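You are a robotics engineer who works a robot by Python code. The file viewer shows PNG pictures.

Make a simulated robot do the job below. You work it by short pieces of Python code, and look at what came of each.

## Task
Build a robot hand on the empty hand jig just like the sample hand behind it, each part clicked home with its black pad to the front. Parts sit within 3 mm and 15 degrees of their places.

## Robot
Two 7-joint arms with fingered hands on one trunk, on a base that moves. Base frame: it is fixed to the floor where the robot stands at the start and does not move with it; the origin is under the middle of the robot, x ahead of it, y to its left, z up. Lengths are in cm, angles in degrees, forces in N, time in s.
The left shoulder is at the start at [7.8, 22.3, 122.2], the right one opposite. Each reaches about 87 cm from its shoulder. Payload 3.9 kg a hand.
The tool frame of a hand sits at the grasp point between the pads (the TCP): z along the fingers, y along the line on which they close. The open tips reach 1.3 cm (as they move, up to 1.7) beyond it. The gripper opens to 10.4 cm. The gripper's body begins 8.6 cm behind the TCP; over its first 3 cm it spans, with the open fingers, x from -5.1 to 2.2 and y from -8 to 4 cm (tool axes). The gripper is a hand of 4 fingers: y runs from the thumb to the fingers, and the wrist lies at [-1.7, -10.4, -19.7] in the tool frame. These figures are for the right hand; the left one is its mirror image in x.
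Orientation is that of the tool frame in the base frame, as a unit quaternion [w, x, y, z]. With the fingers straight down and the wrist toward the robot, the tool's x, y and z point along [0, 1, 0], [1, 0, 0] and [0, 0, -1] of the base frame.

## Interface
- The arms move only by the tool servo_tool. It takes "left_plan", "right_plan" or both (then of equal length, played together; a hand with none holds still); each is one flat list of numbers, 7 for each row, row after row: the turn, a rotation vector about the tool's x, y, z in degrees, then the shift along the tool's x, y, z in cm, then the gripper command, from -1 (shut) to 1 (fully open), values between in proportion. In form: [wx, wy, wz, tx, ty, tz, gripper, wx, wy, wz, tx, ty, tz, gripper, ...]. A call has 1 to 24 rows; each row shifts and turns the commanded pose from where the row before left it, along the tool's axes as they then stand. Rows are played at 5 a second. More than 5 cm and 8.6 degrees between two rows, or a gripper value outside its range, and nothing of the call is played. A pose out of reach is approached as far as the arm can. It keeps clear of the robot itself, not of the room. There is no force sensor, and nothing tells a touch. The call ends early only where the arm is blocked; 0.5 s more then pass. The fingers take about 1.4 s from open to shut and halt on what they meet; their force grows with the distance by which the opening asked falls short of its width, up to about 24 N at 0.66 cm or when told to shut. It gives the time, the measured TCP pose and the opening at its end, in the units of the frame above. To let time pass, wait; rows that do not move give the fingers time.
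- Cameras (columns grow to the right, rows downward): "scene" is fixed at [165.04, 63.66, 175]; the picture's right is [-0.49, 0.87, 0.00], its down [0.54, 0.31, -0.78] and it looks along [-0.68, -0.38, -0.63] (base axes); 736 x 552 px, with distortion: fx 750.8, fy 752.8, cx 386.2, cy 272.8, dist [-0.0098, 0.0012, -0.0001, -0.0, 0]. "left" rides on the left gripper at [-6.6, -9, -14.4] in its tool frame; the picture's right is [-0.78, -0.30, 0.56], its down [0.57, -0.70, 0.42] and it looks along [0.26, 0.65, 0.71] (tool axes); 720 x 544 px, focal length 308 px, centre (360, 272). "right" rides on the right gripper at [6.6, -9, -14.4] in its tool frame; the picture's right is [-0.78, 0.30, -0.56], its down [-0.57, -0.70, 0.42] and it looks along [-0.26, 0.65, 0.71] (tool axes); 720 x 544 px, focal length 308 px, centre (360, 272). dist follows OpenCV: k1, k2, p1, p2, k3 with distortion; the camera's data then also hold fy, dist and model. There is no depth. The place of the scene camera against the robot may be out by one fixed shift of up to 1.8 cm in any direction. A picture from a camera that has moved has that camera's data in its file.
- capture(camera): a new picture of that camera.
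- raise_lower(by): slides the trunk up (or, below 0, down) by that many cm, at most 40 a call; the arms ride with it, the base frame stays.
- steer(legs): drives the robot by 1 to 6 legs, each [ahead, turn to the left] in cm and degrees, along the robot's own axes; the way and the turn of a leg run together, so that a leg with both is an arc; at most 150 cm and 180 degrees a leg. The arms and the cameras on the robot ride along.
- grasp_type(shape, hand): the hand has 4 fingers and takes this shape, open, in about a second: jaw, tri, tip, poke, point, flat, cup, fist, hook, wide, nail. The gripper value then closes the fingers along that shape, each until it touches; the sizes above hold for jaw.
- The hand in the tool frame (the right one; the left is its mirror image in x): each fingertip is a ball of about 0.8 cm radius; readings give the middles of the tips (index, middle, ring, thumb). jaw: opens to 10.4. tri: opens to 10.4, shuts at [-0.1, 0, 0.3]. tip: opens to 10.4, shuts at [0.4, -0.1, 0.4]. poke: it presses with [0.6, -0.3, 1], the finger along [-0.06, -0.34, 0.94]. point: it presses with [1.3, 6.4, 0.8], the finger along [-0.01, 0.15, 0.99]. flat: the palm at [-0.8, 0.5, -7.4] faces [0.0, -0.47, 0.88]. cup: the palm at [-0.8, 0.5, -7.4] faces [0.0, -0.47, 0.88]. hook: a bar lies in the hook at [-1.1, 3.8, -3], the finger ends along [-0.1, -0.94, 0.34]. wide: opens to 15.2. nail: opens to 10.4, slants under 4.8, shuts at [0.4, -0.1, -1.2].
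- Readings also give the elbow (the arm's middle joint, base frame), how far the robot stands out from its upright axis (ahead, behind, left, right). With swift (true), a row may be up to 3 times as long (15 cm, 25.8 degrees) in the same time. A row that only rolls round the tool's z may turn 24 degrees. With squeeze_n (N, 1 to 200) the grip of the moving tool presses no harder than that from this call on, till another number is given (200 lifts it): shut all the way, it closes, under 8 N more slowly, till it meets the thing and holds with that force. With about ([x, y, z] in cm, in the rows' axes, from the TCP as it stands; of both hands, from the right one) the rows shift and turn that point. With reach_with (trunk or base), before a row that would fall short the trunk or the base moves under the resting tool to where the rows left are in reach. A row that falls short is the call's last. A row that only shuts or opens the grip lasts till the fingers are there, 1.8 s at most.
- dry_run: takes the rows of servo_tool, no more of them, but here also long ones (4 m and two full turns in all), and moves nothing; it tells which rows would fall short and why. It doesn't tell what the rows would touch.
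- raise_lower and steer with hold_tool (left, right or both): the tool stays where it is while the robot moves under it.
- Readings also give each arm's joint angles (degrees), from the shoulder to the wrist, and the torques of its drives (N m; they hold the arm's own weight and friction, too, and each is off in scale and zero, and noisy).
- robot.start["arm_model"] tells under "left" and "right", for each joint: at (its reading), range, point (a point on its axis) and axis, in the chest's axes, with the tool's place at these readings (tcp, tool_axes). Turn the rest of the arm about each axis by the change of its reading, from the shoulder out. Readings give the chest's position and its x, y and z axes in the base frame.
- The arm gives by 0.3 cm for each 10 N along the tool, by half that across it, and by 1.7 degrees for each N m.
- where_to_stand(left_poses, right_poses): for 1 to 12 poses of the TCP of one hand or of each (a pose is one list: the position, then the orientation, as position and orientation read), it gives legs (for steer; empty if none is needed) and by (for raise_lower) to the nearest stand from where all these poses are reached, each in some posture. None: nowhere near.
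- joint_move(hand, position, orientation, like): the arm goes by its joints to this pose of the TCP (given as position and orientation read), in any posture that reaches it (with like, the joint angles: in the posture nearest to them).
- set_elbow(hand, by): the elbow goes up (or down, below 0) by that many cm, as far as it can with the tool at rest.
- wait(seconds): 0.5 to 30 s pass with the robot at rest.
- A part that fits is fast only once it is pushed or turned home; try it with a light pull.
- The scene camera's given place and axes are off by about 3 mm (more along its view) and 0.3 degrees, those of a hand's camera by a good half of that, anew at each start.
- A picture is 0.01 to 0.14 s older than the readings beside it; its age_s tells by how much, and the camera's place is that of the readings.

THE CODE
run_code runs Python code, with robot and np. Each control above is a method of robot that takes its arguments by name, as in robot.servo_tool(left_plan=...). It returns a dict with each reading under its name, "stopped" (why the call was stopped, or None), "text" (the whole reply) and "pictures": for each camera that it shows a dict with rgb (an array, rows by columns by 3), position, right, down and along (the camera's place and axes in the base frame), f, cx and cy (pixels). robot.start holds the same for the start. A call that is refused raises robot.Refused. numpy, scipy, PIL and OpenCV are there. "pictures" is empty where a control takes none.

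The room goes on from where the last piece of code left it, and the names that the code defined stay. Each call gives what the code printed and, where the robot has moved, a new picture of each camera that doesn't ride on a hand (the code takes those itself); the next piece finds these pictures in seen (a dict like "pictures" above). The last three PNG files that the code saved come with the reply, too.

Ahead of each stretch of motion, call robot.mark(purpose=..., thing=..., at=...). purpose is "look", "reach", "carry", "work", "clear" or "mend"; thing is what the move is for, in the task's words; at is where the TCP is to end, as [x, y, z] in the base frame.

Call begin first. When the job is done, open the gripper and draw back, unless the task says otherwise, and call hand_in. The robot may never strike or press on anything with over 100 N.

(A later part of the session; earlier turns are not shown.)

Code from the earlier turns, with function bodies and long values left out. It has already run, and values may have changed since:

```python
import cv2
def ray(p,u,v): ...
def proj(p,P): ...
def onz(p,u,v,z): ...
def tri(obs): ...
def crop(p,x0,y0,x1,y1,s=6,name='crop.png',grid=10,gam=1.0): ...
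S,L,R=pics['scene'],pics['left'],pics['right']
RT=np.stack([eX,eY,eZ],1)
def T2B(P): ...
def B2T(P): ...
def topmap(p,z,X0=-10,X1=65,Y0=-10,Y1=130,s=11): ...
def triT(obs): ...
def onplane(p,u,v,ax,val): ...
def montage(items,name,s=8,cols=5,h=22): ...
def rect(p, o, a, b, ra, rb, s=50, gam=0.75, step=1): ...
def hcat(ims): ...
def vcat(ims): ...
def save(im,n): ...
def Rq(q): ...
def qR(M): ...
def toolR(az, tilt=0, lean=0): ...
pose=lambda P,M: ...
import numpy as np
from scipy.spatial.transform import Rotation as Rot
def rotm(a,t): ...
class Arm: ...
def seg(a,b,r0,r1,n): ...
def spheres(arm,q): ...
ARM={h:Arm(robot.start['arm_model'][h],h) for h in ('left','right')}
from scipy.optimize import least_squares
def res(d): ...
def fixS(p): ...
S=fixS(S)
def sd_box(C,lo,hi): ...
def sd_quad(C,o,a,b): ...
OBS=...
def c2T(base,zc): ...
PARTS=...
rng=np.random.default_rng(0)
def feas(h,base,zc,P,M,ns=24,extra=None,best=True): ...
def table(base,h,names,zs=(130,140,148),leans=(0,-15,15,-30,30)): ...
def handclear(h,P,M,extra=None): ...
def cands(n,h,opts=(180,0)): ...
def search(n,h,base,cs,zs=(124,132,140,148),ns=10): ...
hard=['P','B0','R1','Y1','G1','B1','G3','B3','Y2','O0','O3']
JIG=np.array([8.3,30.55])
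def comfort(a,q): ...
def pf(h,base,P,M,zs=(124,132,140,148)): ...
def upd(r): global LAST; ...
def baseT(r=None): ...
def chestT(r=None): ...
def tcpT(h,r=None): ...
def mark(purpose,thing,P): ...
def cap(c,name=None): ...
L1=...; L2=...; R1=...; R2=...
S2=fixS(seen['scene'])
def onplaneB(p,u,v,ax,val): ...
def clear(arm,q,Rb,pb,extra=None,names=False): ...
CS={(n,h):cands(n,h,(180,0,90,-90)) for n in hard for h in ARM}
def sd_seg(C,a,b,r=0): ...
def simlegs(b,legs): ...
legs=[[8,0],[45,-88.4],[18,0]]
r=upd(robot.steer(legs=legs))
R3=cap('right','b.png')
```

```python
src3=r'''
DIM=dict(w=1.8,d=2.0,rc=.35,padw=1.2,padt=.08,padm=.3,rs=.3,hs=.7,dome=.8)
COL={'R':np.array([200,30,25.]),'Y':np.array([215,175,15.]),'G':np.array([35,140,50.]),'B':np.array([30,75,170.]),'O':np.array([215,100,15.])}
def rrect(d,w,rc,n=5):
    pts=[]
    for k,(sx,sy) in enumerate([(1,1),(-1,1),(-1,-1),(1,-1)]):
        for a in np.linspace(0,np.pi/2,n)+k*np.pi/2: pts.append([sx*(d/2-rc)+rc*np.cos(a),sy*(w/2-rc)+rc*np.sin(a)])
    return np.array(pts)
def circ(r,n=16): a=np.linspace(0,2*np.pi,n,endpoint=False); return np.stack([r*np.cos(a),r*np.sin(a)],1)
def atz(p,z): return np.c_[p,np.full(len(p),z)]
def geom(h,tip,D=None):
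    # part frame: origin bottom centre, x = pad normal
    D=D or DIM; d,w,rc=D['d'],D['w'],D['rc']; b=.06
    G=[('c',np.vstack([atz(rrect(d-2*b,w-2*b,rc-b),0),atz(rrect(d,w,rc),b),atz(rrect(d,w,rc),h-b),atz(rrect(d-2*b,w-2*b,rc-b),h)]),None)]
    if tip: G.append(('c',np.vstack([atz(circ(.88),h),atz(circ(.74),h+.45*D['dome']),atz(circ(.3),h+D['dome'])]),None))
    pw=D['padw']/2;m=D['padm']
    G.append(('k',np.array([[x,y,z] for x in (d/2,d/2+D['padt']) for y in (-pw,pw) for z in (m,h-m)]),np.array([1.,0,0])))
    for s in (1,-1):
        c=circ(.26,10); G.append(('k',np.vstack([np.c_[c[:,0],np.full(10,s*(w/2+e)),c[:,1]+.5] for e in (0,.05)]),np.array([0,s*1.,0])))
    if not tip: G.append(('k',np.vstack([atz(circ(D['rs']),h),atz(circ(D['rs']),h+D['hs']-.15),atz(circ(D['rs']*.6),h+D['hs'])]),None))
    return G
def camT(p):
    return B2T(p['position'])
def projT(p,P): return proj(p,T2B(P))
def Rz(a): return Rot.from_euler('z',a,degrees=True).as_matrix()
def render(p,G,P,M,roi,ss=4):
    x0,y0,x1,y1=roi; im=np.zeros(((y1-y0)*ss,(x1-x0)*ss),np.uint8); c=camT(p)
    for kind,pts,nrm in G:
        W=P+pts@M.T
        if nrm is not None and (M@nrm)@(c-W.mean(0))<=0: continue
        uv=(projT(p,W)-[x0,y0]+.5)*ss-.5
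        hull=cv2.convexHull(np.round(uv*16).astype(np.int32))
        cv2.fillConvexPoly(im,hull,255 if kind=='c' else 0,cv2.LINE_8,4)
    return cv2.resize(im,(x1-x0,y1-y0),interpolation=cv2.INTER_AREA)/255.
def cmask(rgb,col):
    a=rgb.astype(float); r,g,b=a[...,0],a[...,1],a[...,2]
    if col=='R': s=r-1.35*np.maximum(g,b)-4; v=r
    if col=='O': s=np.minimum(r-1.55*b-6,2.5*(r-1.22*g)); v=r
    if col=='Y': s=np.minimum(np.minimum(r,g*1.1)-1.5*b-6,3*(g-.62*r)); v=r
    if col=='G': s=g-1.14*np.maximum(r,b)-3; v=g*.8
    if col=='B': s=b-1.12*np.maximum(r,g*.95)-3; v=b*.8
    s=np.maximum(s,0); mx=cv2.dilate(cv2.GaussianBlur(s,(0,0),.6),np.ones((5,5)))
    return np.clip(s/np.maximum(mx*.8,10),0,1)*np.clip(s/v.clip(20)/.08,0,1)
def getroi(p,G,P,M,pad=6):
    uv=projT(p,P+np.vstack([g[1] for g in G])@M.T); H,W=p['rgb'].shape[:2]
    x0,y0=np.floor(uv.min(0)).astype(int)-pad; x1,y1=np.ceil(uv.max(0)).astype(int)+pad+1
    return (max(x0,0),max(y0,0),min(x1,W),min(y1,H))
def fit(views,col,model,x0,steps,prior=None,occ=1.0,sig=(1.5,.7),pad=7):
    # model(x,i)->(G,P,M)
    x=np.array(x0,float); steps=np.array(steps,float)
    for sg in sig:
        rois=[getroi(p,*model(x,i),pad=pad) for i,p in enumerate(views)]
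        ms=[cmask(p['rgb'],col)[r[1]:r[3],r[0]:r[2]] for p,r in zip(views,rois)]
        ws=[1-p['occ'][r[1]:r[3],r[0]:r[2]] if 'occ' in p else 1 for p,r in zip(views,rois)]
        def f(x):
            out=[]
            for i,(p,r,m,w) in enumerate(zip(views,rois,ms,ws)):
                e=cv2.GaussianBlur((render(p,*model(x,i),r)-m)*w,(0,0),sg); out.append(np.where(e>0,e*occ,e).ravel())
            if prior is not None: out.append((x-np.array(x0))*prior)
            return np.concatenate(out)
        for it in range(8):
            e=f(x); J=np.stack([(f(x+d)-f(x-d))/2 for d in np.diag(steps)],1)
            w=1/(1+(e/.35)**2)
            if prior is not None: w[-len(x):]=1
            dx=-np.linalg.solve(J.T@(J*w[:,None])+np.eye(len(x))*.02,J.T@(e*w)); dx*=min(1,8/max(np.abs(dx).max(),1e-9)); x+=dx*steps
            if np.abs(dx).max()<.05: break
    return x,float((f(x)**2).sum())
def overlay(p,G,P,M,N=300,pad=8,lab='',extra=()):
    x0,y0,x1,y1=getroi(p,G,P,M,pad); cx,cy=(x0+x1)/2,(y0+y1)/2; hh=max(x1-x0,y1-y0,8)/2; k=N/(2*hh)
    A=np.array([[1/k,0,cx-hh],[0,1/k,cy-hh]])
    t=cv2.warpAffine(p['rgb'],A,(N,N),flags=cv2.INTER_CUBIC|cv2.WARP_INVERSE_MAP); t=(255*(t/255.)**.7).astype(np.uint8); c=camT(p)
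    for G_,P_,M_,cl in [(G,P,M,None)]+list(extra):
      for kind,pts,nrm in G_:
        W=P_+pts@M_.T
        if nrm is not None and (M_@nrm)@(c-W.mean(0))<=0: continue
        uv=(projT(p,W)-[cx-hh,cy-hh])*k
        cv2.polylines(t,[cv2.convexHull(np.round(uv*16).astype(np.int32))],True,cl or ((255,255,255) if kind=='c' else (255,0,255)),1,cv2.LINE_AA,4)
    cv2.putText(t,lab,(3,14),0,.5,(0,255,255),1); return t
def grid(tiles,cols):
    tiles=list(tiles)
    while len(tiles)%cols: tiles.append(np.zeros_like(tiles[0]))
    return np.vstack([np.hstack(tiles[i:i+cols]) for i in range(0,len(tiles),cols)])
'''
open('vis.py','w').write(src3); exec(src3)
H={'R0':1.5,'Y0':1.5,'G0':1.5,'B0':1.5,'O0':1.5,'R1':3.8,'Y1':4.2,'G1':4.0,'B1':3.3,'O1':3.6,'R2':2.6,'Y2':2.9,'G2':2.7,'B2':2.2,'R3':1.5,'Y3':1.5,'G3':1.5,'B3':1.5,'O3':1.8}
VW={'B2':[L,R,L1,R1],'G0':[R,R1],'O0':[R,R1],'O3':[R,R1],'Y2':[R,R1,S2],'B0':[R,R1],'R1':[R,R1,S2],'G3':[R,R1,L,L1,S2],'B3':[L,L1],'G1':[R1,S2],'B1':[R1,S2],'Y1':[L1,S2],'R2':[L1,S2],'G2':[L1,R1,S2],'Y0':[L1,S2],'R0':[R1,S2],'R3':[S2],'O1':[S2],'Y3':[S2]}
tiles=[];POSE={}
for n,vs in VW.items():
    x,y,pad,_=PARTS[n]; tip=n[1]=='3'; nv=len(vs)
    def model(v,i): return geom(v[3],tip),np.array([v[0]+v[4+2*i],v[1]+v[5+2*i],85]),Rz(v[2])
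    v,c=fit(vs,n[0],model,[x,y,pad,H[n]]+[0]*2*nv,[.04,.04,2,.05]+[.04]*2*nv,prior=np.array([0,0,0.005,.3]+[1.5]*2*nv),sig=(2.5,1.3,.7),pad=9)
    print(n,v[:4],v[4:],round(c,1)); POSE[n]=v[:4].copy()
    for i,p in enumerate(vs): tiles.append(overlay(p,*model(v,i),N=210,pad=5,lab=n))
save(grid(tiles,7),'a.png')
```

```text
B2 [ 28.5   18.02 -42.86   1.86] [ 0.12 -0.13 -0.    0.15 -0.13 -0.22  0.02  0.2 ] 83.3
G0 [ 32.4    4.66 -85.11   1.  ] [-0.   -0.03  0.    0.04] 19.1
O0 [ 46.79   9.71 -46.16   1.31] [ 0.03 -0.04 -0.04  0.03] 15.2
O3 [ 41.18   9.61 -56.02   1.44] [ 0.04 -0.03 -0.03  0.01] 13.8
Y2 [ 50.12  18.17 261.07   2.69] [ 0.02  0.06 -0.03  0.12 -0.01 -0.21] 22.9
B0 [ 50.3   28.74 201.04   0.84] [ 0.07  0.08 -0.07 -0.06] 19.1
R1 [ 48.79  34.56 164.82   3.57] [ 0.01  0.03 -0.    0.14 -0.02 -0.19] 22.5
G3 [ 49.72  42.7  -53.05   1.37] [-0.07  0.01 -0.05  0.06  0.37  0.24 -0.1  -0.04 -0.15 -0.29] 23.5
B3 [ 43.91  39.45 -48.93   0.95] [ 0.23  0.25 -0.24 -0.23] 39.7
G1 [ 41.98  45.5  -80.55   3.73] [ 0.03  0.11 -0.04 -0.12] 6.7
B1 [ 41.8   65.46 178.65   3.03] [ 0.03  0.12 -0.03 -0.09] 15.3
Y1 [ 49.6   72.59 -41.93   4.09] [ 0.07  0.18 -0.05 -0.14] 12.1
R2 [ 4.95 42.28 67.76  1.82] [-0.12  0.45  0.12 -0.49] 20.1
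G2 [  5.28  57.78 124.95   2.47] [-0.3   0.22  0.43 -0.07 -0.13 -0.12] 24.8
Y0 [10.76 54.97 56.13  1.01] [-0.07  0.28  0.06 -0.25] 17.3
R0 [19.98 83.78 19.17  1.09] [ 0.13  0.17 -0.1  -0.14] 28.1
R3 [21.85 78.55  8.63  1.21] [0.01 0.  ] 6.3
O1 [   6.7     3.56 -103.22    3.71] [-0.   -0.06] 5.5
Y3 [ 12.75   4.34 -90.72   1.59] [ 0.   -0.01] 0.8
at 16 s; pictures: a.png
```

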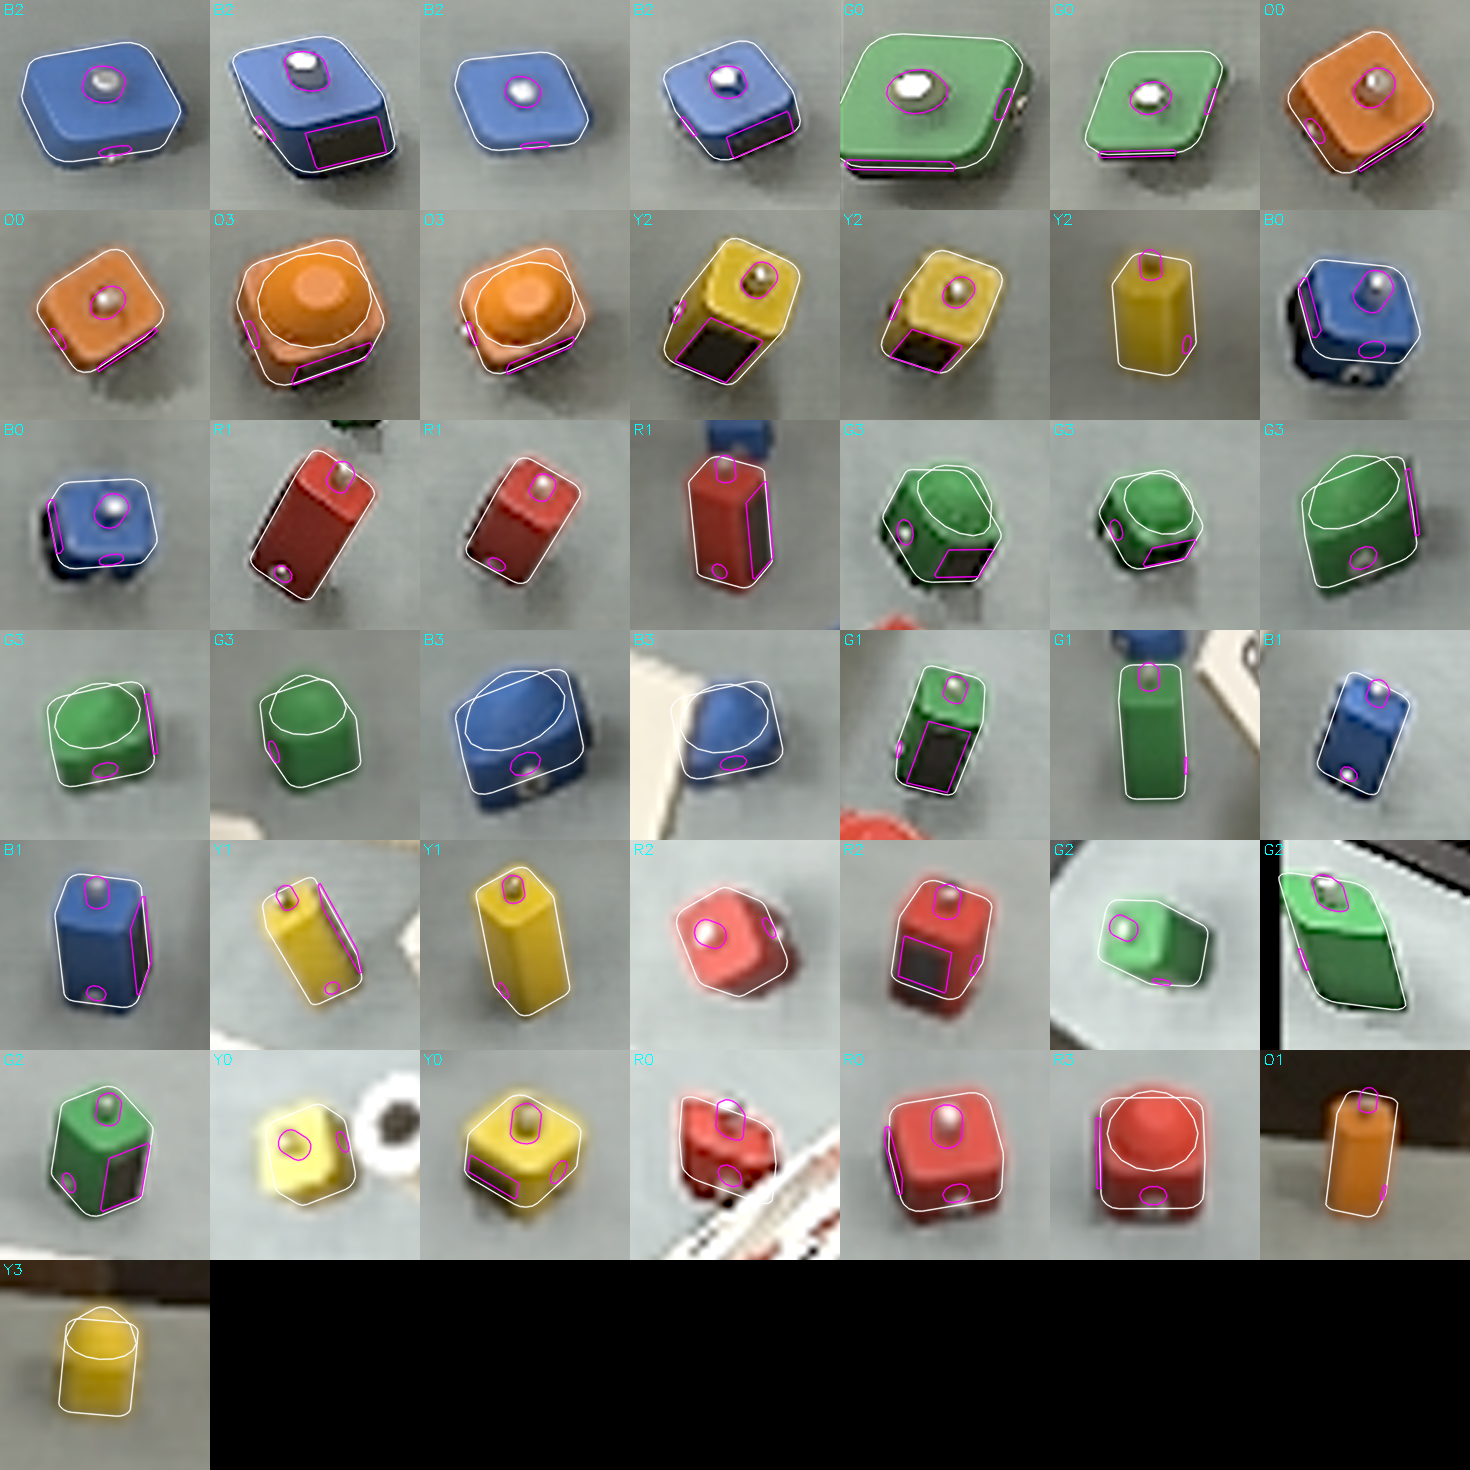

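```python
print('foot screw now',onplane(R3,740/2,973/2,2,85.45),'before',onplane(R1,*proj(R1,T2B([15,63.8,85.45])),2,85.45),'G2',onplane(R3,649/2,1020/2,2,88.3),'card corner',onplane(R3,795/2,901/2,2,85),onplane(R3,1138/2,977/2,2,111.6))
for n,v in POSE.items(): PARTS[n]=(v[0],v[1],v[2],PARTS[n][3])
PARTS['P']=(48.35,58.6,0,91.3)
alln=list(PARTS)
OBS['tubes']=lambda C:np.minimum(np.minimum(sd_seg(C,[27,25.3,85],[27,25.3,90],1.3),sd_seg(C,[13.2,50,85],[13.2,50,90],1.3)),sd_box(C,[22,7.5,85],[26.5,12,89.5]))
CS={(n,h):cands(n,h,(180,0,90,-90) if n in('B0','B1') else (180,0)) for n in alln for h in ARM}
def search2(n,h,base,cs,zc=146,ns=30):
    a=ARM[h]; x,y,pad,z=PARTS[n]; ps=[];Ms=[];ids=[]
    Rb,pb=c2T(base,zc); p=(np.array([x,y,z])-pb)@Rb
    for i,c in enumerate(cs):
        Mc=Rb.T@c[3]; W=p+Mc@np.array([-1.68*a.m,-10.45,-19.65])
        if np.linalg.norm(W-np.array([7.5,-22.3*a.m,0]))<62.5: ps+=[p]*ns;Ms+=[Mc]*ns;ids+=[i]*ns
    if not ps: return {}
    q=rng.uniform([-20,0,-90,20,-120,-100,-120],[120,110,90,120,120,100,120],(len(ps),7))
    q,e=a.ik(np.array(ps),np.array(Ms),q,n=18,marg=8); ok=e<.15
    if not ok.any(): return {}
    q=q[ok]; ids=np.array(ids)[ok]; c=clear(a,q,Rb,pb)
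    s=np.minimum(c,3)-np.array([cs[i][1]*.08+abs(cs[i][2])*.03 for i in ids])+np.minimum(comfort(a,q),25)*.02
    out={}
    for k in np.argsort(-s):
        o=cs[ids[k]][0]
        if o not in out and c[k]>0: out[o]=(float(round(c[k],1)),cs[ids[k]][1],cs[ids[k]][2],int(comfort(a,q[k])))
    return out
for base in [(0,37,0),(0,45,0),(-20,37,0),(-20,45,0)]:
    print(base)
    for n in alln:
        if base[0]==0 and n not in hard+['G0','B2']: continue
        if base[0]<0 and n in hard: continue
        print('   ',n,'R',search2(n,'right',base,CS[n,'right']),'   L',search2(n,'left',base,CS[n,'left']))
    if base[0]<0:
      for h in ARM:
        for az in (0,180,90,-90):
            print('   place',h,az,' z92:',pf(h,base,[8.3,37.4,92],toolR(az),(146,)),' z97:',pf(h,base,[*JIG,97],toolR(az),(146,)),'  z106:',pf(h,base,[*JIG,107],toolR(az),(146,)))
```

```text
foot screw now [14.52 63.47 85.45] before [15.   63.79 85.45] G2 [ 5.04 57.41 88.3 ] card corner [19.57 71.56 85.  ] [ 33.28  70.84 111.6 ]
(0, 37, 0)
    P R {0: (2.3, 10, 15, 12)}    L {0: (1.3, 10, 0, 20), 180: (0.8, 20, 15, 37)}
    G0 R {180: (3.0, 0, 0, 53), 0: (3.0, 0, 10, 29)}    L {}
    B0 R {90: (1.8, 0, 0, 31)}    L {90: (1.0, 0, 10, 37)}
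    O0 R {180: (2.4, 8, -20, 46)}    L {}
    R1 R {180: (1.8, 8, 0, 29)}    L {180: (1.0, 0, 0, 10)}
    Y1 R {}    L {0: (1.0, 0, 15, 63), 180: (2.6, 15, -30, 37)}
    G1 R {180: (3.1, 0, 0, 8)}    L {180: (3.1, 0, 0, 12), 0: (3.7, 0, -15, 34)}
    B1 R {}    L {90: (3.1, 0, 0, 49), -90: (2.7, 0, 15, 13), 180: (1.2, 8, -30, 32), 0: (0.3, 8, -15, 28)}
    Y2 R {180: (2.2, 0, -15, 58)}    L {}
    B2 R {0: (1.1, 0, 15, 41), 180: (1.3, 0, -30, 26)}    L {0: (3.0, 0, 15, 20)}
    G3 R {0: (1.2, 8, 10, 17), 180: (0.6, 8, -20, 26)}    L {0: (0.3, 0, 0, 42)}
    B3 R {180: (1.0, 8, 0, 33), 0: (1.3, 8, -10, 8)}    L {0: (2.2, 0, -20, 14), 180: (0.8, 8, 0, 23)}
    O3 R {180: (1.6, 0, -20, 54), 0: (1.1, 0, 20, 30)}    L {}
(0, 45, 0)
    P R {0: (2.3, 10, 15, 22), 180: (0.8, 20, -30, 23)}    L {0: (1.3, 10, 0, 13), 180: (0.9, 20, 15, 8)}
    G0 R {180: (3.0, 0, 0, 54), 0: (3.0, 0, 10, 28)}    L {}
    B0 R {90: (1.8, 0, 0, 20)}    L {90: (0.4, 0, 10, 21)}
    O0 R {180: (2.4, 8, -20, 39)}    L {}
    R1 R {180: (1.8, 8, 0, 32)}    L {180: (0.7, 0, 0, 21)}
    Y1 R {}    L {180: (2.1, 0, -45, 22), 0: (1.0, 0, 15, 54)}
    G1 R {180: (3.0, 0, 0, 13), 0: (3.1, 8, -15, 22)}    L {0: (4.3, 0, -15, 29), 180: (2.4, 0, 0, 13)}
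    B1 R {-90: (2.7, 0, 0, 10)}    L {90: (3.9, 0, 0, 25), -90: (2.7, 0, 15, 34), 180: (1.2, 8, -30, 56), 0: (1.6, 8, 45, 25)}
    Y2 R {180: (2.2, 0, -15, 39)}    L {}
    B2 R {0: (1.1, 0, 15, 31), 180: (1.3, 0, -30, 32)}    L {0: (1.7, 0, 0, 10)}
    G3 R {0: (2.0, 8, 0, 28), 180: (0.6, 8, -20, 25)}    L {0: (0.3, 0, 0, 48)}
    B3 R {0: (2.3, 8, -20, 32), 180: (1.0, 8, 0, 42)}    L {0: (2.2, 0, -20, 17)}
    O3 R {180: (1.6, 0, -20, 45), 0: (1.1, 0, 20, 42)}    L {}
(-20, 37, 0)
    R0 R {}    L {0: (0.4, 8, 0, 27)}
    Y0 R {0: (2.2, 0, 0, 29)}    L {0: (1.2, 0, 0, 33), 180: (0.7, 0, 20, 60)}
    G0 R {0: (3.0, 0, 10, 25), 180: (2.7, 8, -10, 32)}    L {}
    O1 R {180: (4.8, 0, 0, 57), 0: (4.8, 0, 0, 30)}    L {}
    R2 R {0: (3.6, 0, 0, 44), 180: (3.8, 0, 0, 16)}    L {180: (3.8, 0, 0, 47), 0: (3.8, 0, 0, 21)}
    G2 R {180: (2.2, 15, 15, 8), 0: (0.5, 0, -45, 33)}    L {180: (2.2, 0, 45, 50), 0: (0.4, 0, -15, 29)}
    B2 R {0: (1.1, 0, 15, 35), 180: (1.3, 0, -30, 27)}    L {0: (1.7, 0, 0, 17)}
    R3 R {}    L {0: (2.0, 8, 10, 31), 180: (0.8, 8, 0, 20)}
    Y3 R {180: (3.0, 0, 0, 51), 0: (3.0, 0, 0, 25)}    L {}
   place left 0  z92:   8/ 35  z97:   9/ 36   z106:   2/ 14
   place left 180  z92:   5/ 30  z97:   7/ 37   z106:  13/ 36
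   place left 90  z92:   8/ 25  z97:  11/  9   z106:   9/ 16
   place left -90  z92:   8/ 44  z97:  10/ 30   z106:   9/ 27
   place right 0  z92:   8/ 42  z97:   8/ 26   z106:   2/  4
   place right 180  z92:   5/ 44  z97:   8/ 45   z106:  13/ 27
   place right 90  z92:   8/ 42  z97:  11/ 35   z106:  11/ 20
   place right -90  z92:   9/ 20  z97:  13/ 29   z106:   7/ 20
(-20, 45, 0)
    R0 R {}    L {0: (0.4, 8, 0, 51)}
    Y0 R {0: (2.2, 0, 0, 46), 180: (1.9, 8, 0, 12)}    L {0: (1.2, 0, 0, 25), 180: (0.7, 0, 20, 61)}
    G0 R {0: (3.0, 0, 10, 25), 180: (1.8, 8, -20, 32)}    L {}
    O1 R {180: (4.8, 0, 0, 43), 0: (4.8, 0, 0, 28)}    L {}
    R2 R {0: (3.6, 0, 0, 39), 180: (3.8, 0, 0, 25)}    L {180: (3.8, 0, 0, 36), 0: (3.8, 0, 0, 14)}
    G2 R {180: (1.7, 0, 30, 17), 0: (0.5, 0, -45, 47)}    L {180: (2.2, 0, 45, 34), 0: (1.0, 0, -30, 21)}
    B2 R {0: (1.1, 0, 15, 30), 180: (1.3, 0, -30, 28)}    L {}
    R3 R {}    L {0: (2.0, 8, 10, 40), 180: (1.2, 0, 0, 12)}
    Y3 R {180: (3.0, 0, 0, 51), 0: (3.0, 0, 0, 32)}    L {}
   place left 0  z92:   8/ 36  z97:   8/ 26   z106:   2/ 13
   place left 180  z92:   5/ 30  z97:   7/ 21   z106:  13/ 31
   place left 90  z92:   7/ 13  z97:   6/  6   z106:  11/ 12
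   place left -90  z92:   8/ 38  z97:  11/ 38   z106:  10/ 24
   place right 0  z92:   8/ 35  z97:  10/ 20   z106:    -   
   place right 180  z92:   6/ 33  z97:   8/ 35   z106:  14/ 35
   place right 90  z92:   8/ 44  z97:  11/ 36   z106:  16/ 20
   place right -90  z92:   9/ 28  z97:  13/ 18   z106:   7/ 16
at 16 s; pictures: none, as the robot has not moved
```

```python
legs=[[6.8,0],[28.2,-88.8]]
print(simlegs(baseT(),legs))
r=upd(robot.steer(legs=legs)); print(r['stopped'],baseT(),chestT()[1],np.degrees(np.arctan2(chestT()[0][1,0],chestT()[0][0,0])))
L4=cap('left','a.png'); R4=cap('right','b.png')
```

```text
[-21.91  42.47   0.  ]
None [-21.68  41.76  -2.5 ] [-21.76  41.94 146.11] -2.486376605275137
at 21 s; pictures: scene, a.png, b.png
```

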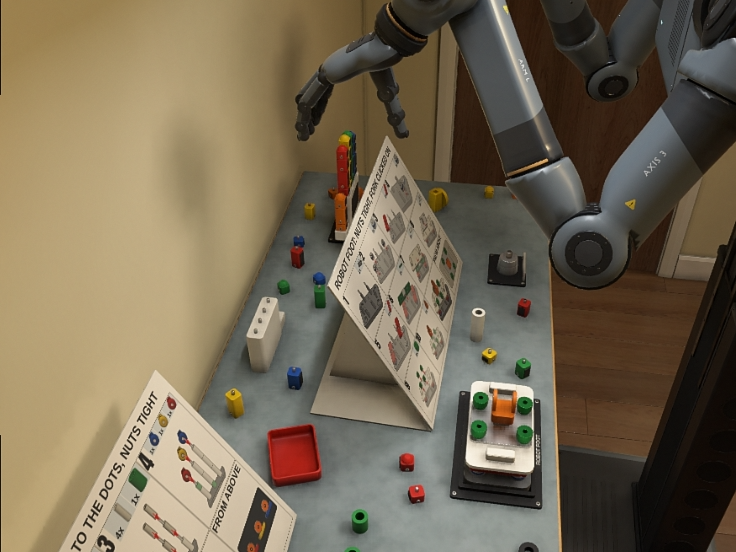

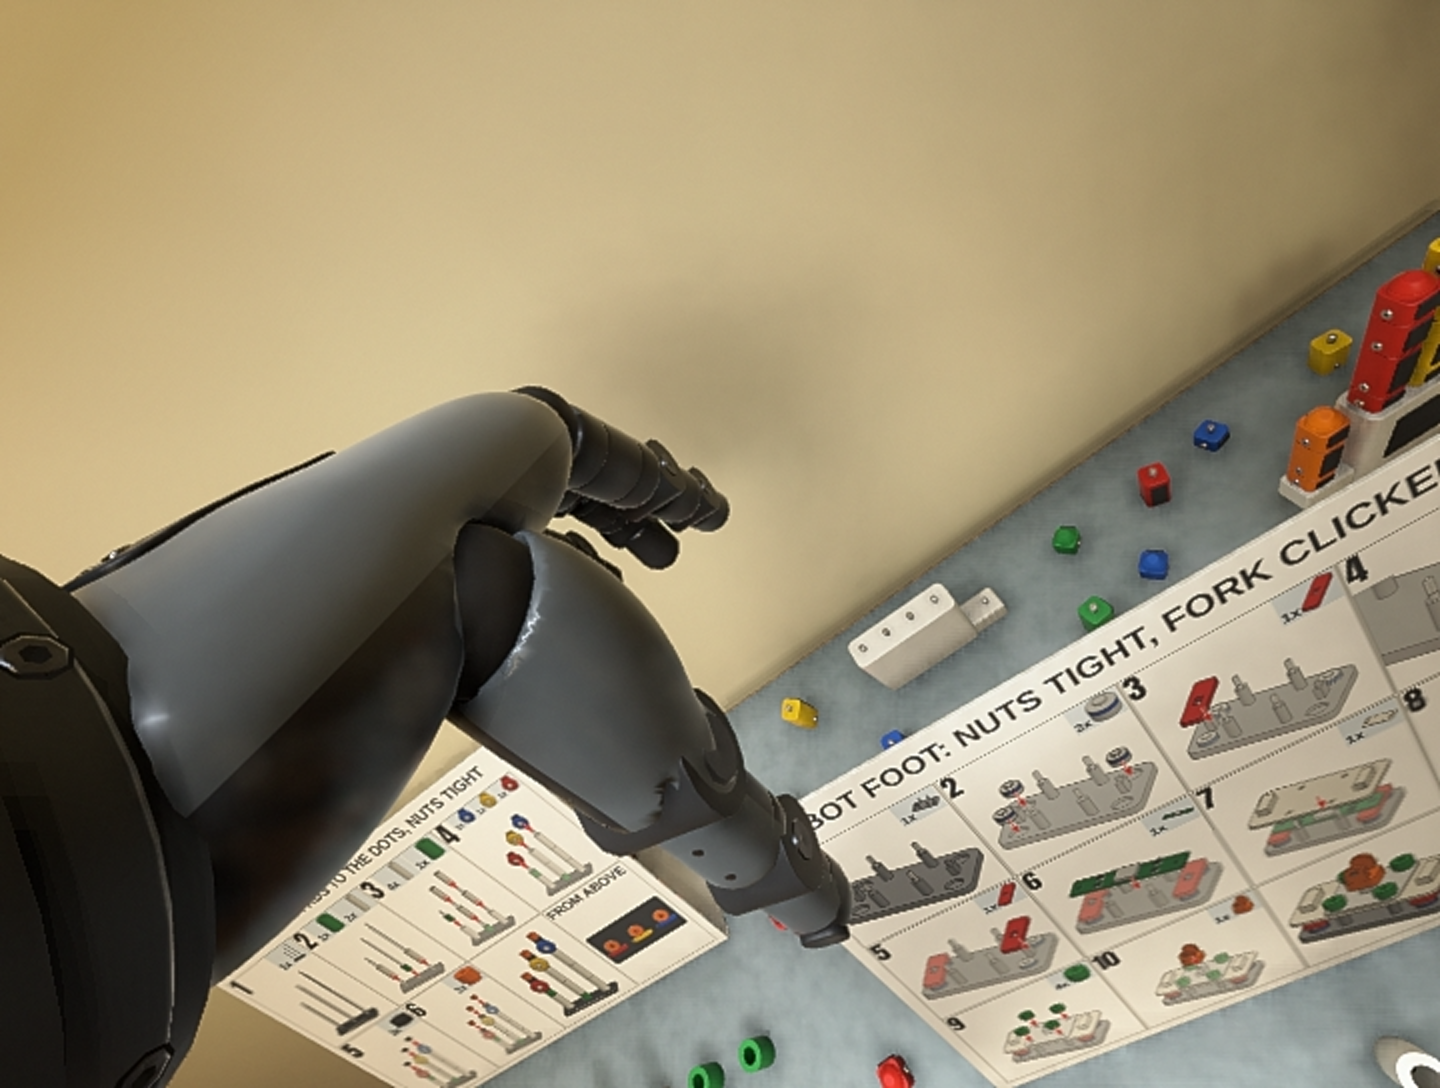

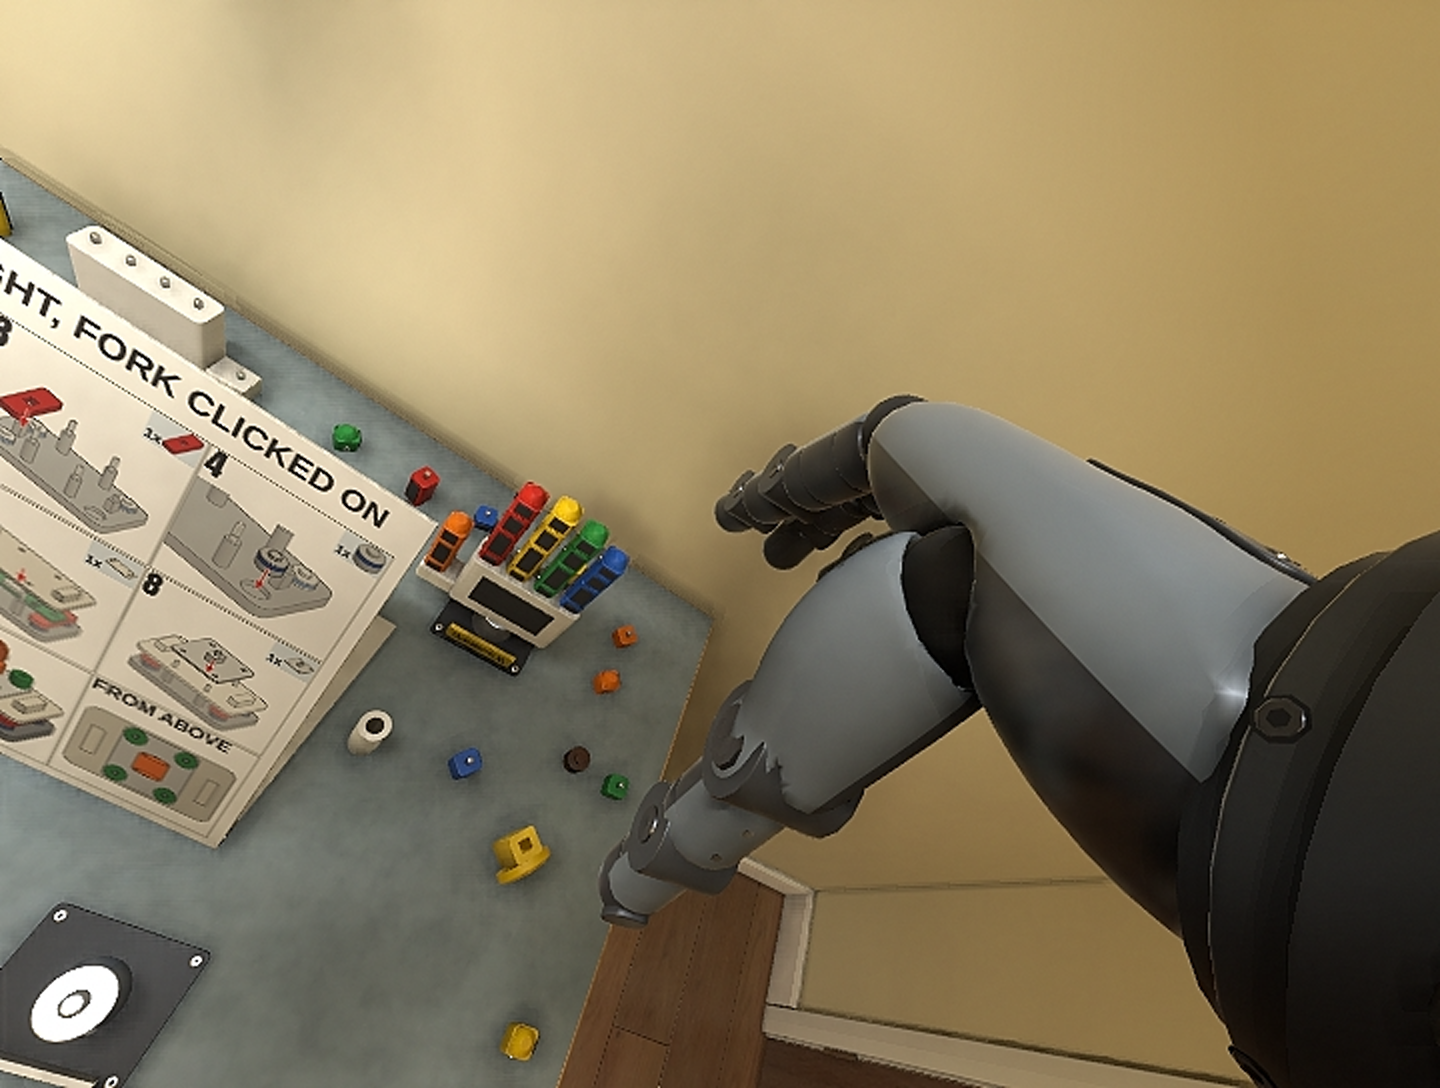

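```python
a=crop(L4,415,280,515,350,7,'x.png',grid=5,gam=1.3); b=crop(R4,25,105,140,205,6,'x.png',grid=5,gam=1.5)
c=crop(R4,0,445,110,544,6,'x.png',grid=5); d=crop(R4,200,235,320,345,6,'x.png',grid=5,gam=.7)
save(vcat([hcat([a,b]),hcat([c,d])]),'a.png')
a=crop(L1,430,375,515,460,8,'x.png',grid=5,gam=.9); b=crop(L1,440,150,520,210,8,'x.png',grid=5,gam=1.2); c=crop(L1,580,185,720,335,5,'x.png',grid=5,gam=.8); d=crop(S2,480,245,535,292,12,'x.png',grid=5,gam=.8)
save(vcat([hcat([a,b]),hcat([c,d])]),'b.png')
```

```text
at 21 s; pictures: a.png, x.png, b.png
```

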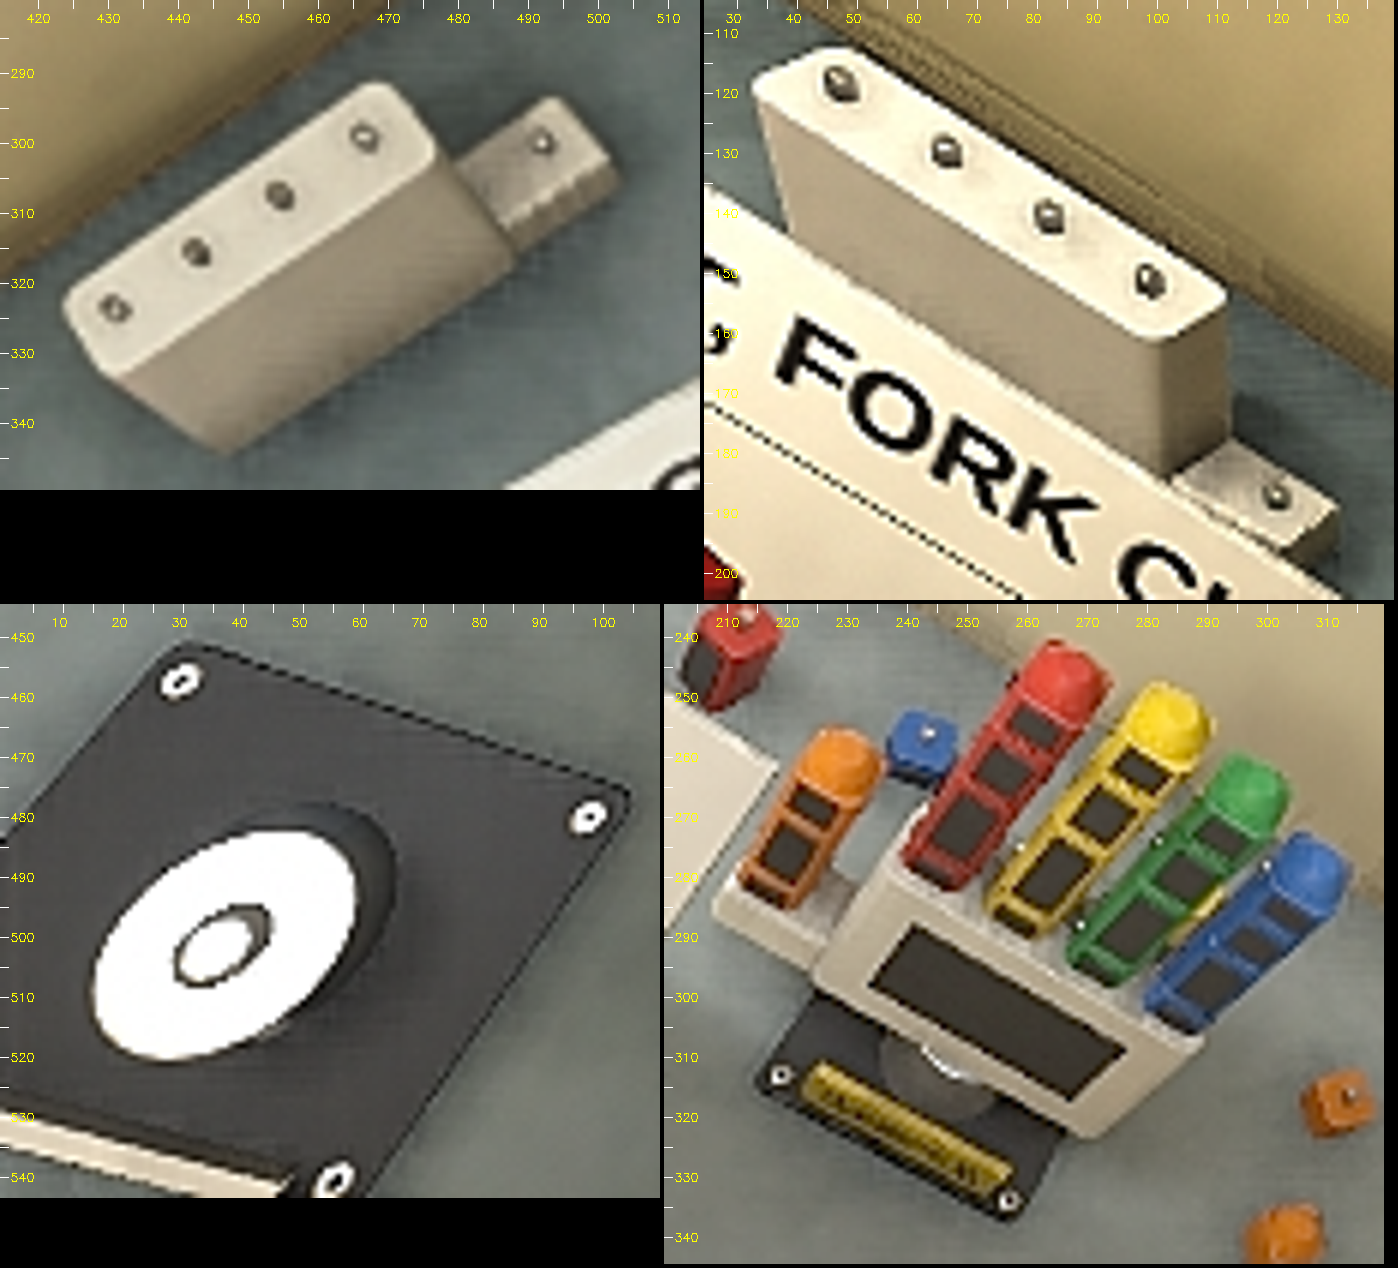

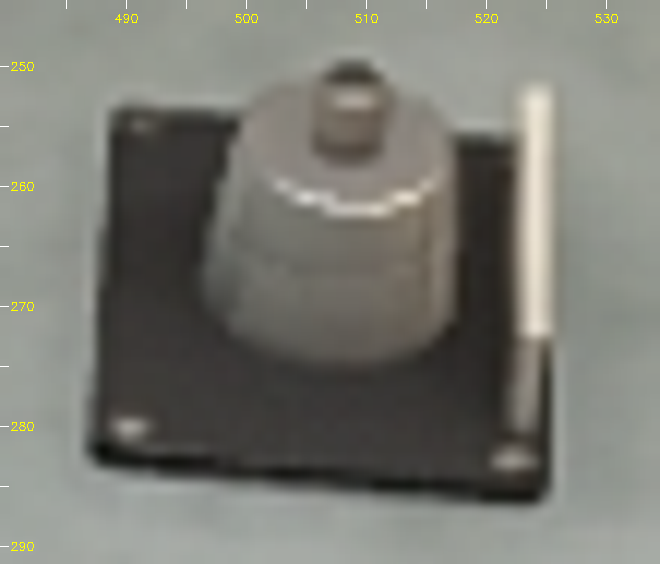

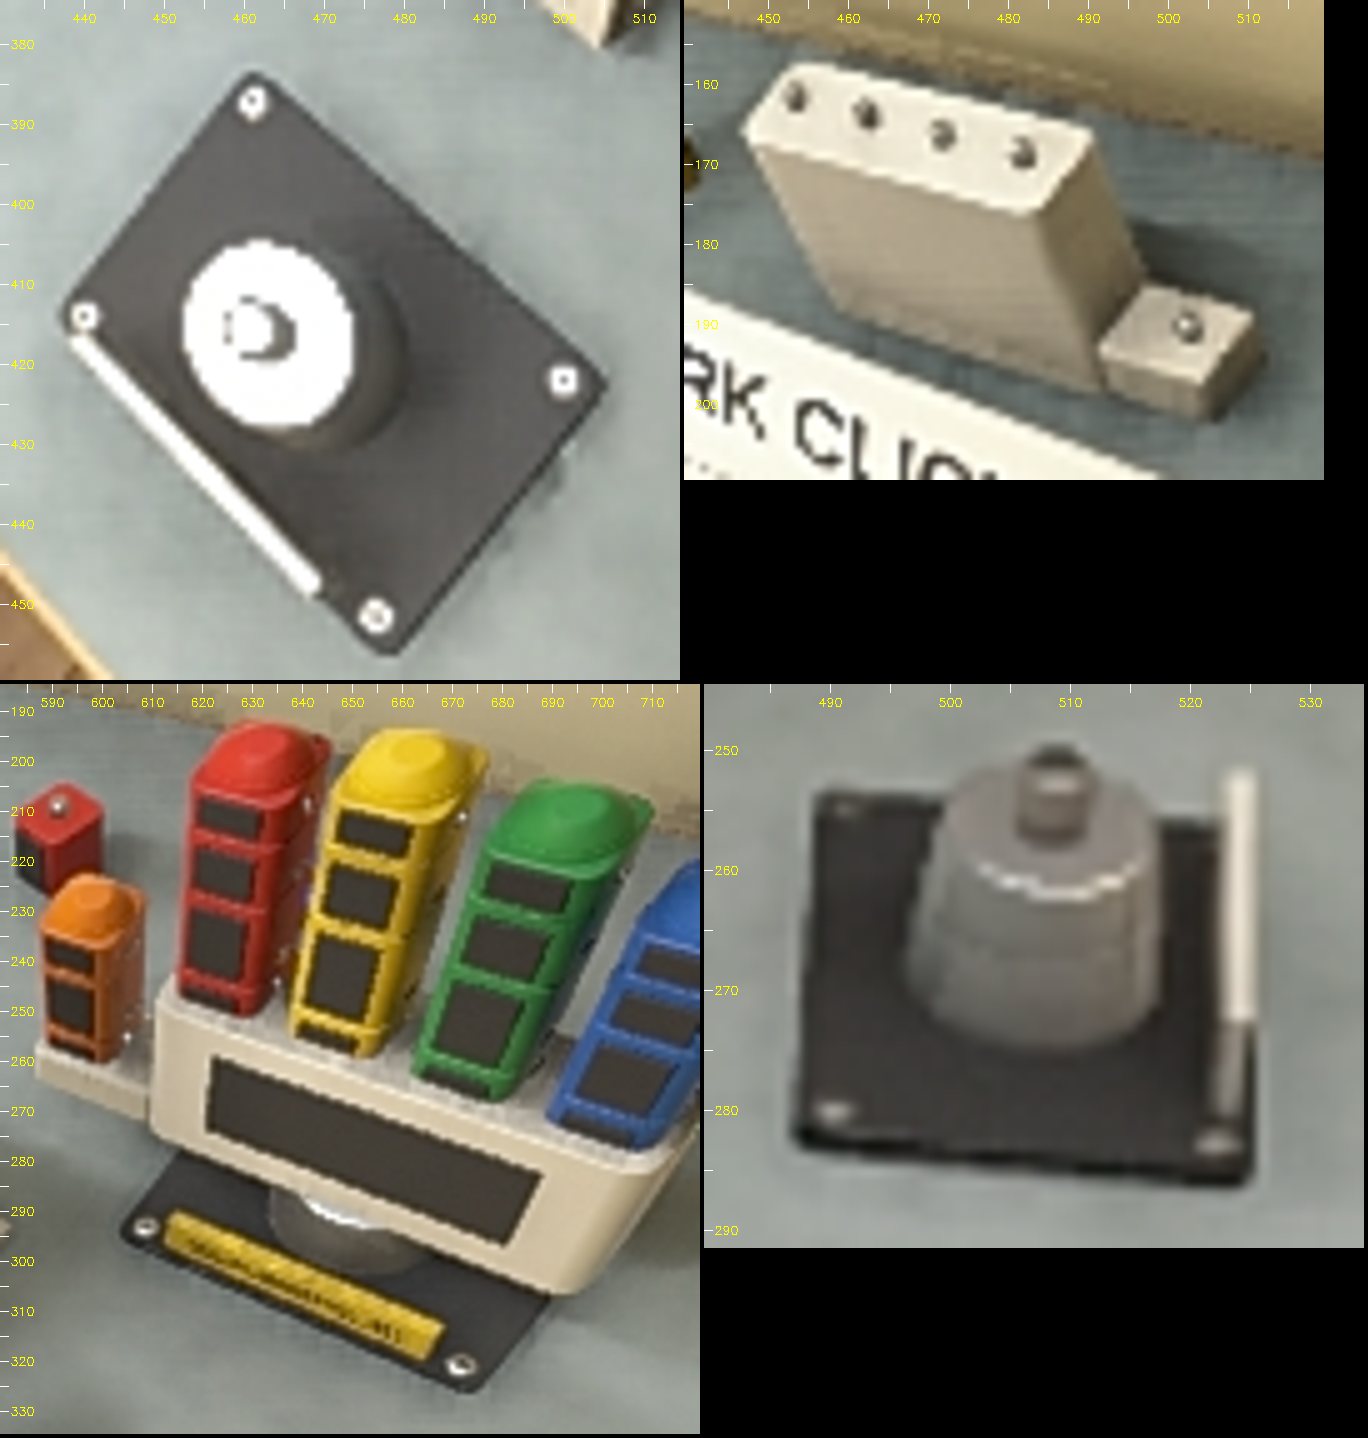

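```python
for p,c,s in [(L,'left',0),(R,'right',0),(L1,'left',0),(R1,'right',0),(L4,'left',1),(R4,'right',1),(S2,'scene',0)]: p['cam']=c; p['stand']=s
VIEWS={'L':L,'R':R,'L1':L1,'R1':R1,'L4':L4,'R4':R4,'S':S2}
def blob(p,u,v,r=3.,sign=1):
    g=p['rgb'].astype(float).mean(2)*sign
    for it in range(4):
        x0,y0=int(round(u)),int(round(v)); k=int(r+2); yy,xx=np.mgrid[y0-k:y0+k+1,x0-k:x0+k+1]; a=g[y0-k:y0+k+1,x0-k:x0+k+1]
        m=np.clip(r+.5-np.hypot(xx-u,yy-v),0,1); w=np.clip(a-np.percentile(a[m>0],35),0,None)*m
        u,v=(w*xx).sum()/w.sum(),(w*yy).sum()/w.sum()
    return round(u,2),round(v,2)
OB={'jbl':{'L':(398.5,356.3),'L1':(461.1,387.1),'R4':(30,457.4),'S':(490.2,280.2)},
'jbr':{'L':(447.2,404.1),'L1':(499.9,422),'R4':(97.7,480),'S':(491.2,254.8)},
'jfl':{'L1':(440.1,413.9),'S':(522,282.7)},'jfr':{'L1':(476.4,451.4),'R4':(55.5,540.8)},
'jtop':{'L1':(463.1,416.3),'R4':(37.7,501)},'jstud':{'L1':(460.8,415.5),'R4':(35.4,502.5),'S':(508.8,251.5)},
'sfl':{'L':(613,204),'L1':(608.8,293.2),'R4':(218.7,313)},'sfr':{'L':(717,231),'R':(164.8,241.8),'L1':(671.7,320.8),'R4':(257,333.8)},
'sbl':{'R':(237.5,207.3),'S':(331,238.8)},'sbr':{'R':(224,258.7)},
'pB':{'L4':(431,323.6),'R4':(47.3,118.3),'L1':(453.5,161.8),'R':(315.5,35.3),'S':(255.3,330.6)},
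'pG':{'L4':(442.7,315.6),'R4':(65,129.8),'L1':(462.3,163.9),'R':(314.6,43),'S':(259.5,319.9)},
'pY':{'L4':(454.5,307.4),'R4':(82,140.7),'L1':(472,166.3),'R':(313.6,50.2),'S':(263.7,309.7)},
'pR':{'L4':(466.8,299.1),'R4':(99,151.3),'L1':(481.9,168.7),'R':(312.4,58.2),'S':(267.7,299.7)},
'pO':{'L4':(492,300.2),'R4':(120,187),'L1':(502.4,190.2),'R':(295.7,98.7)}}
for k,P in [('sfr',[38.11,18.1,85.45]),('sbl',[44.07,25.93,85.45]),('sbr',[44.06,18.11,85.45])]: OB[k]['R1']=blob(R1,*projT(R1,P),3)
tiles=[]
ST={'B2':[28.5,17.9,87.9],'O0':[46.8,9.7,87.2],'G0':[32.4,4.65,87.2],'B0':[50.4,28.4,87.2],'Y2':[50.15,18.1,88.5],'R1':[48.8,34.5,89.5]}
for k,vs in {'B2':['L','R','L1','R1','R4'],'O0':['R','R1','R4'],'G0':['R','R1','R4'],'B0':['R','R1','L4','R4'],'Y2':['R','R1'],'R1':['R','R1','L1','L4','R4']}.items():
    OB['s'+k]={}
    for v in vs:
        p=dict(VIEWS[v]); p['rgb']=np.repeat(p['rgb'].min(2,keepdims=True),3,2); u=blob(p,*projT(p,ST[k]),4); OB['s'+k][v]=u=blob(p,*u,2.2 if v in ('L4','R4','L1') else 3)
        t=cv2.warpAffine(VIEWS[v]['rgb'],np.array([[.1,0,u[0]-8],[0,.1,u[1]-8]]),(160,160),flags=cv2.INTER_CUBIC|cv2.WARP_INVERSE_MAP); cv2.drawMarker(t,(80,80),(255,0,255),0,8,1); tiles.append(t)
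save(grid(tiles,8),'a.png')
def corr(p,c):
    # c: shift (camera axes) and turn (deg) of a camera
    q=dict(p); A=np.stack([p['right'],p['down'],p['along']],1)
    q['position']=p['position']+A@c[:3]; A=A@Rot.from_rotvec(np.radians(c[3:6])).as_matrix(); q['right'],q['down'],q['along']=A.T; return q
def stand_shift(p,s):
    q=dict(p); Rr=Rz(s[3]); c=T2B([8,30,0]); q['position']=c+Rr@(p['position']-c)+RT@s[:3]
    for k in ('right','down','along'): q[k]=Rr@p[k]
    return q
def BA():
    names=list(OB); vn=list(VIEWS); ns=max(p['stand'] for p in VIEWS.values())
    P0=np.array([B2T(tri([(VIEWS[v],*u) for v,u in OB[k].items()])[0]) for k in names])
    def un(x):
        i=18; c=dict(zip(('left','right','scene'),x[:18].reshape(3,6))); s=np.vstack([np.zeros(4),x[i:i+4*ns].reshape(ns,4)]); i+=4*ns
        d=x[i:i+6*len(vn)].reshape(-1,6); i+=6*len(vn); return c,s,d,x[i:].reshape(-1,3)
    def f(x):
        c,s,d,P=un(x); V={v:stand_shift(corr(VIEWS[v],c[VIEWS[v]['cam']]+d[j]),s[VIEWS[v]['stand']]) for j,v in enumerate(vn)}
        out=[(projT(V[v],P[j])-u)/.35 for j,k in enumerate(names) for v,u in OB[k].items()]
        out+=[c['left']/.17,c['right']/.17,c['scene']/[1,1,1,.3,.3,.3],(s[1:]/[.3,.3,.05,.2]).ravel(),(d/.05).ravel()]
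        return np.concatenate(out)
    x0=np.r_[np.zeros(18+4*ns+6*len(vn)),P0.ravel()]; sol=least_squares(f,x0,loss='soft_l1'); c,s,d,P=un(sol.x)
    n=sum(len(o) for o in OB.values())*2; print('rms px',np.sqrt((sol.fun[:n]**2).mean())*.35,'max',np.abs(sol.fun[:n]).max()*.35)
    return c,s,dict(zip(names,P)),d
CAL,SS,PT,dd=BA(); print(CAL,SS); print(dd)
for k,v in PT.items(): print(k,v)
```

```text
rms px 1.0791710699801298 max 8.109490548196788
{'left': array([ 0.08,  0.08,  0.34,  0.01, -0.04,  0.29]), 'right': array([ 0.1 , -0.05, -0.41, -0.11, -0.1 , -0.12]), 'scene': array([ 0.48,  0.07, -0.13,  0.03, -0.13, -0.07])} [[ 0.    0.    0.    0.  ]
 [ 0.07  0.11 -0.07 -0.06]]
[[-0.02  0.04  0.   -0.02 -0.01  0.03]
 [-0.01 -0.01 -0.01  0.   -0.01 -0.04]
 [ 0.01 -0.09 -0.01  0.05  0.01 -0.07]
 [ 0.02  0.01 -0.01 -0.02  0.01  0.01]
 [ 0.02  0.02  0.03 -0.02 -0.    0.03]
 [-0.    0.    0.01  0.01 -0.01  0.01]
 [ 0.    0.   -0.    0.   -0.   -0.  ]]
jbl [11.17 34.53 85.47]
jbr [11.17 26.68 85.53]
jfl [ 5.15 34.55 85.56]
jfr [ 5.19 26.68 85.81]
jtop [ 8.15 30.58 88.44]
jstud [ 8.13 30.58 89.63]
sfl [37.75 25.93 85.38]
sfr [37.83 18.17 85.12]
sbl [43.86 25.86 85.44]
sbr [43.88 17.89 85.67]
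pB [48.23 62.43 93.24]
pG [48.24 59.92 93.21]
pY [48.24 57.41 93.21]
pR [48.25 54.88 93.19]
pO [48.24 51.64 87.31]
sB2 [28.2  17.99 87.55]
sO0 [46.48  9.25 87.91]
sG0 [32.22  4.41 86.81]
sB0 [50.57 28.8  87.31]
sY2 [49.85 17.93 88.8 ]
sR1 [48.4  35.04 90.24]
at 21 s; pictures: a.png
```

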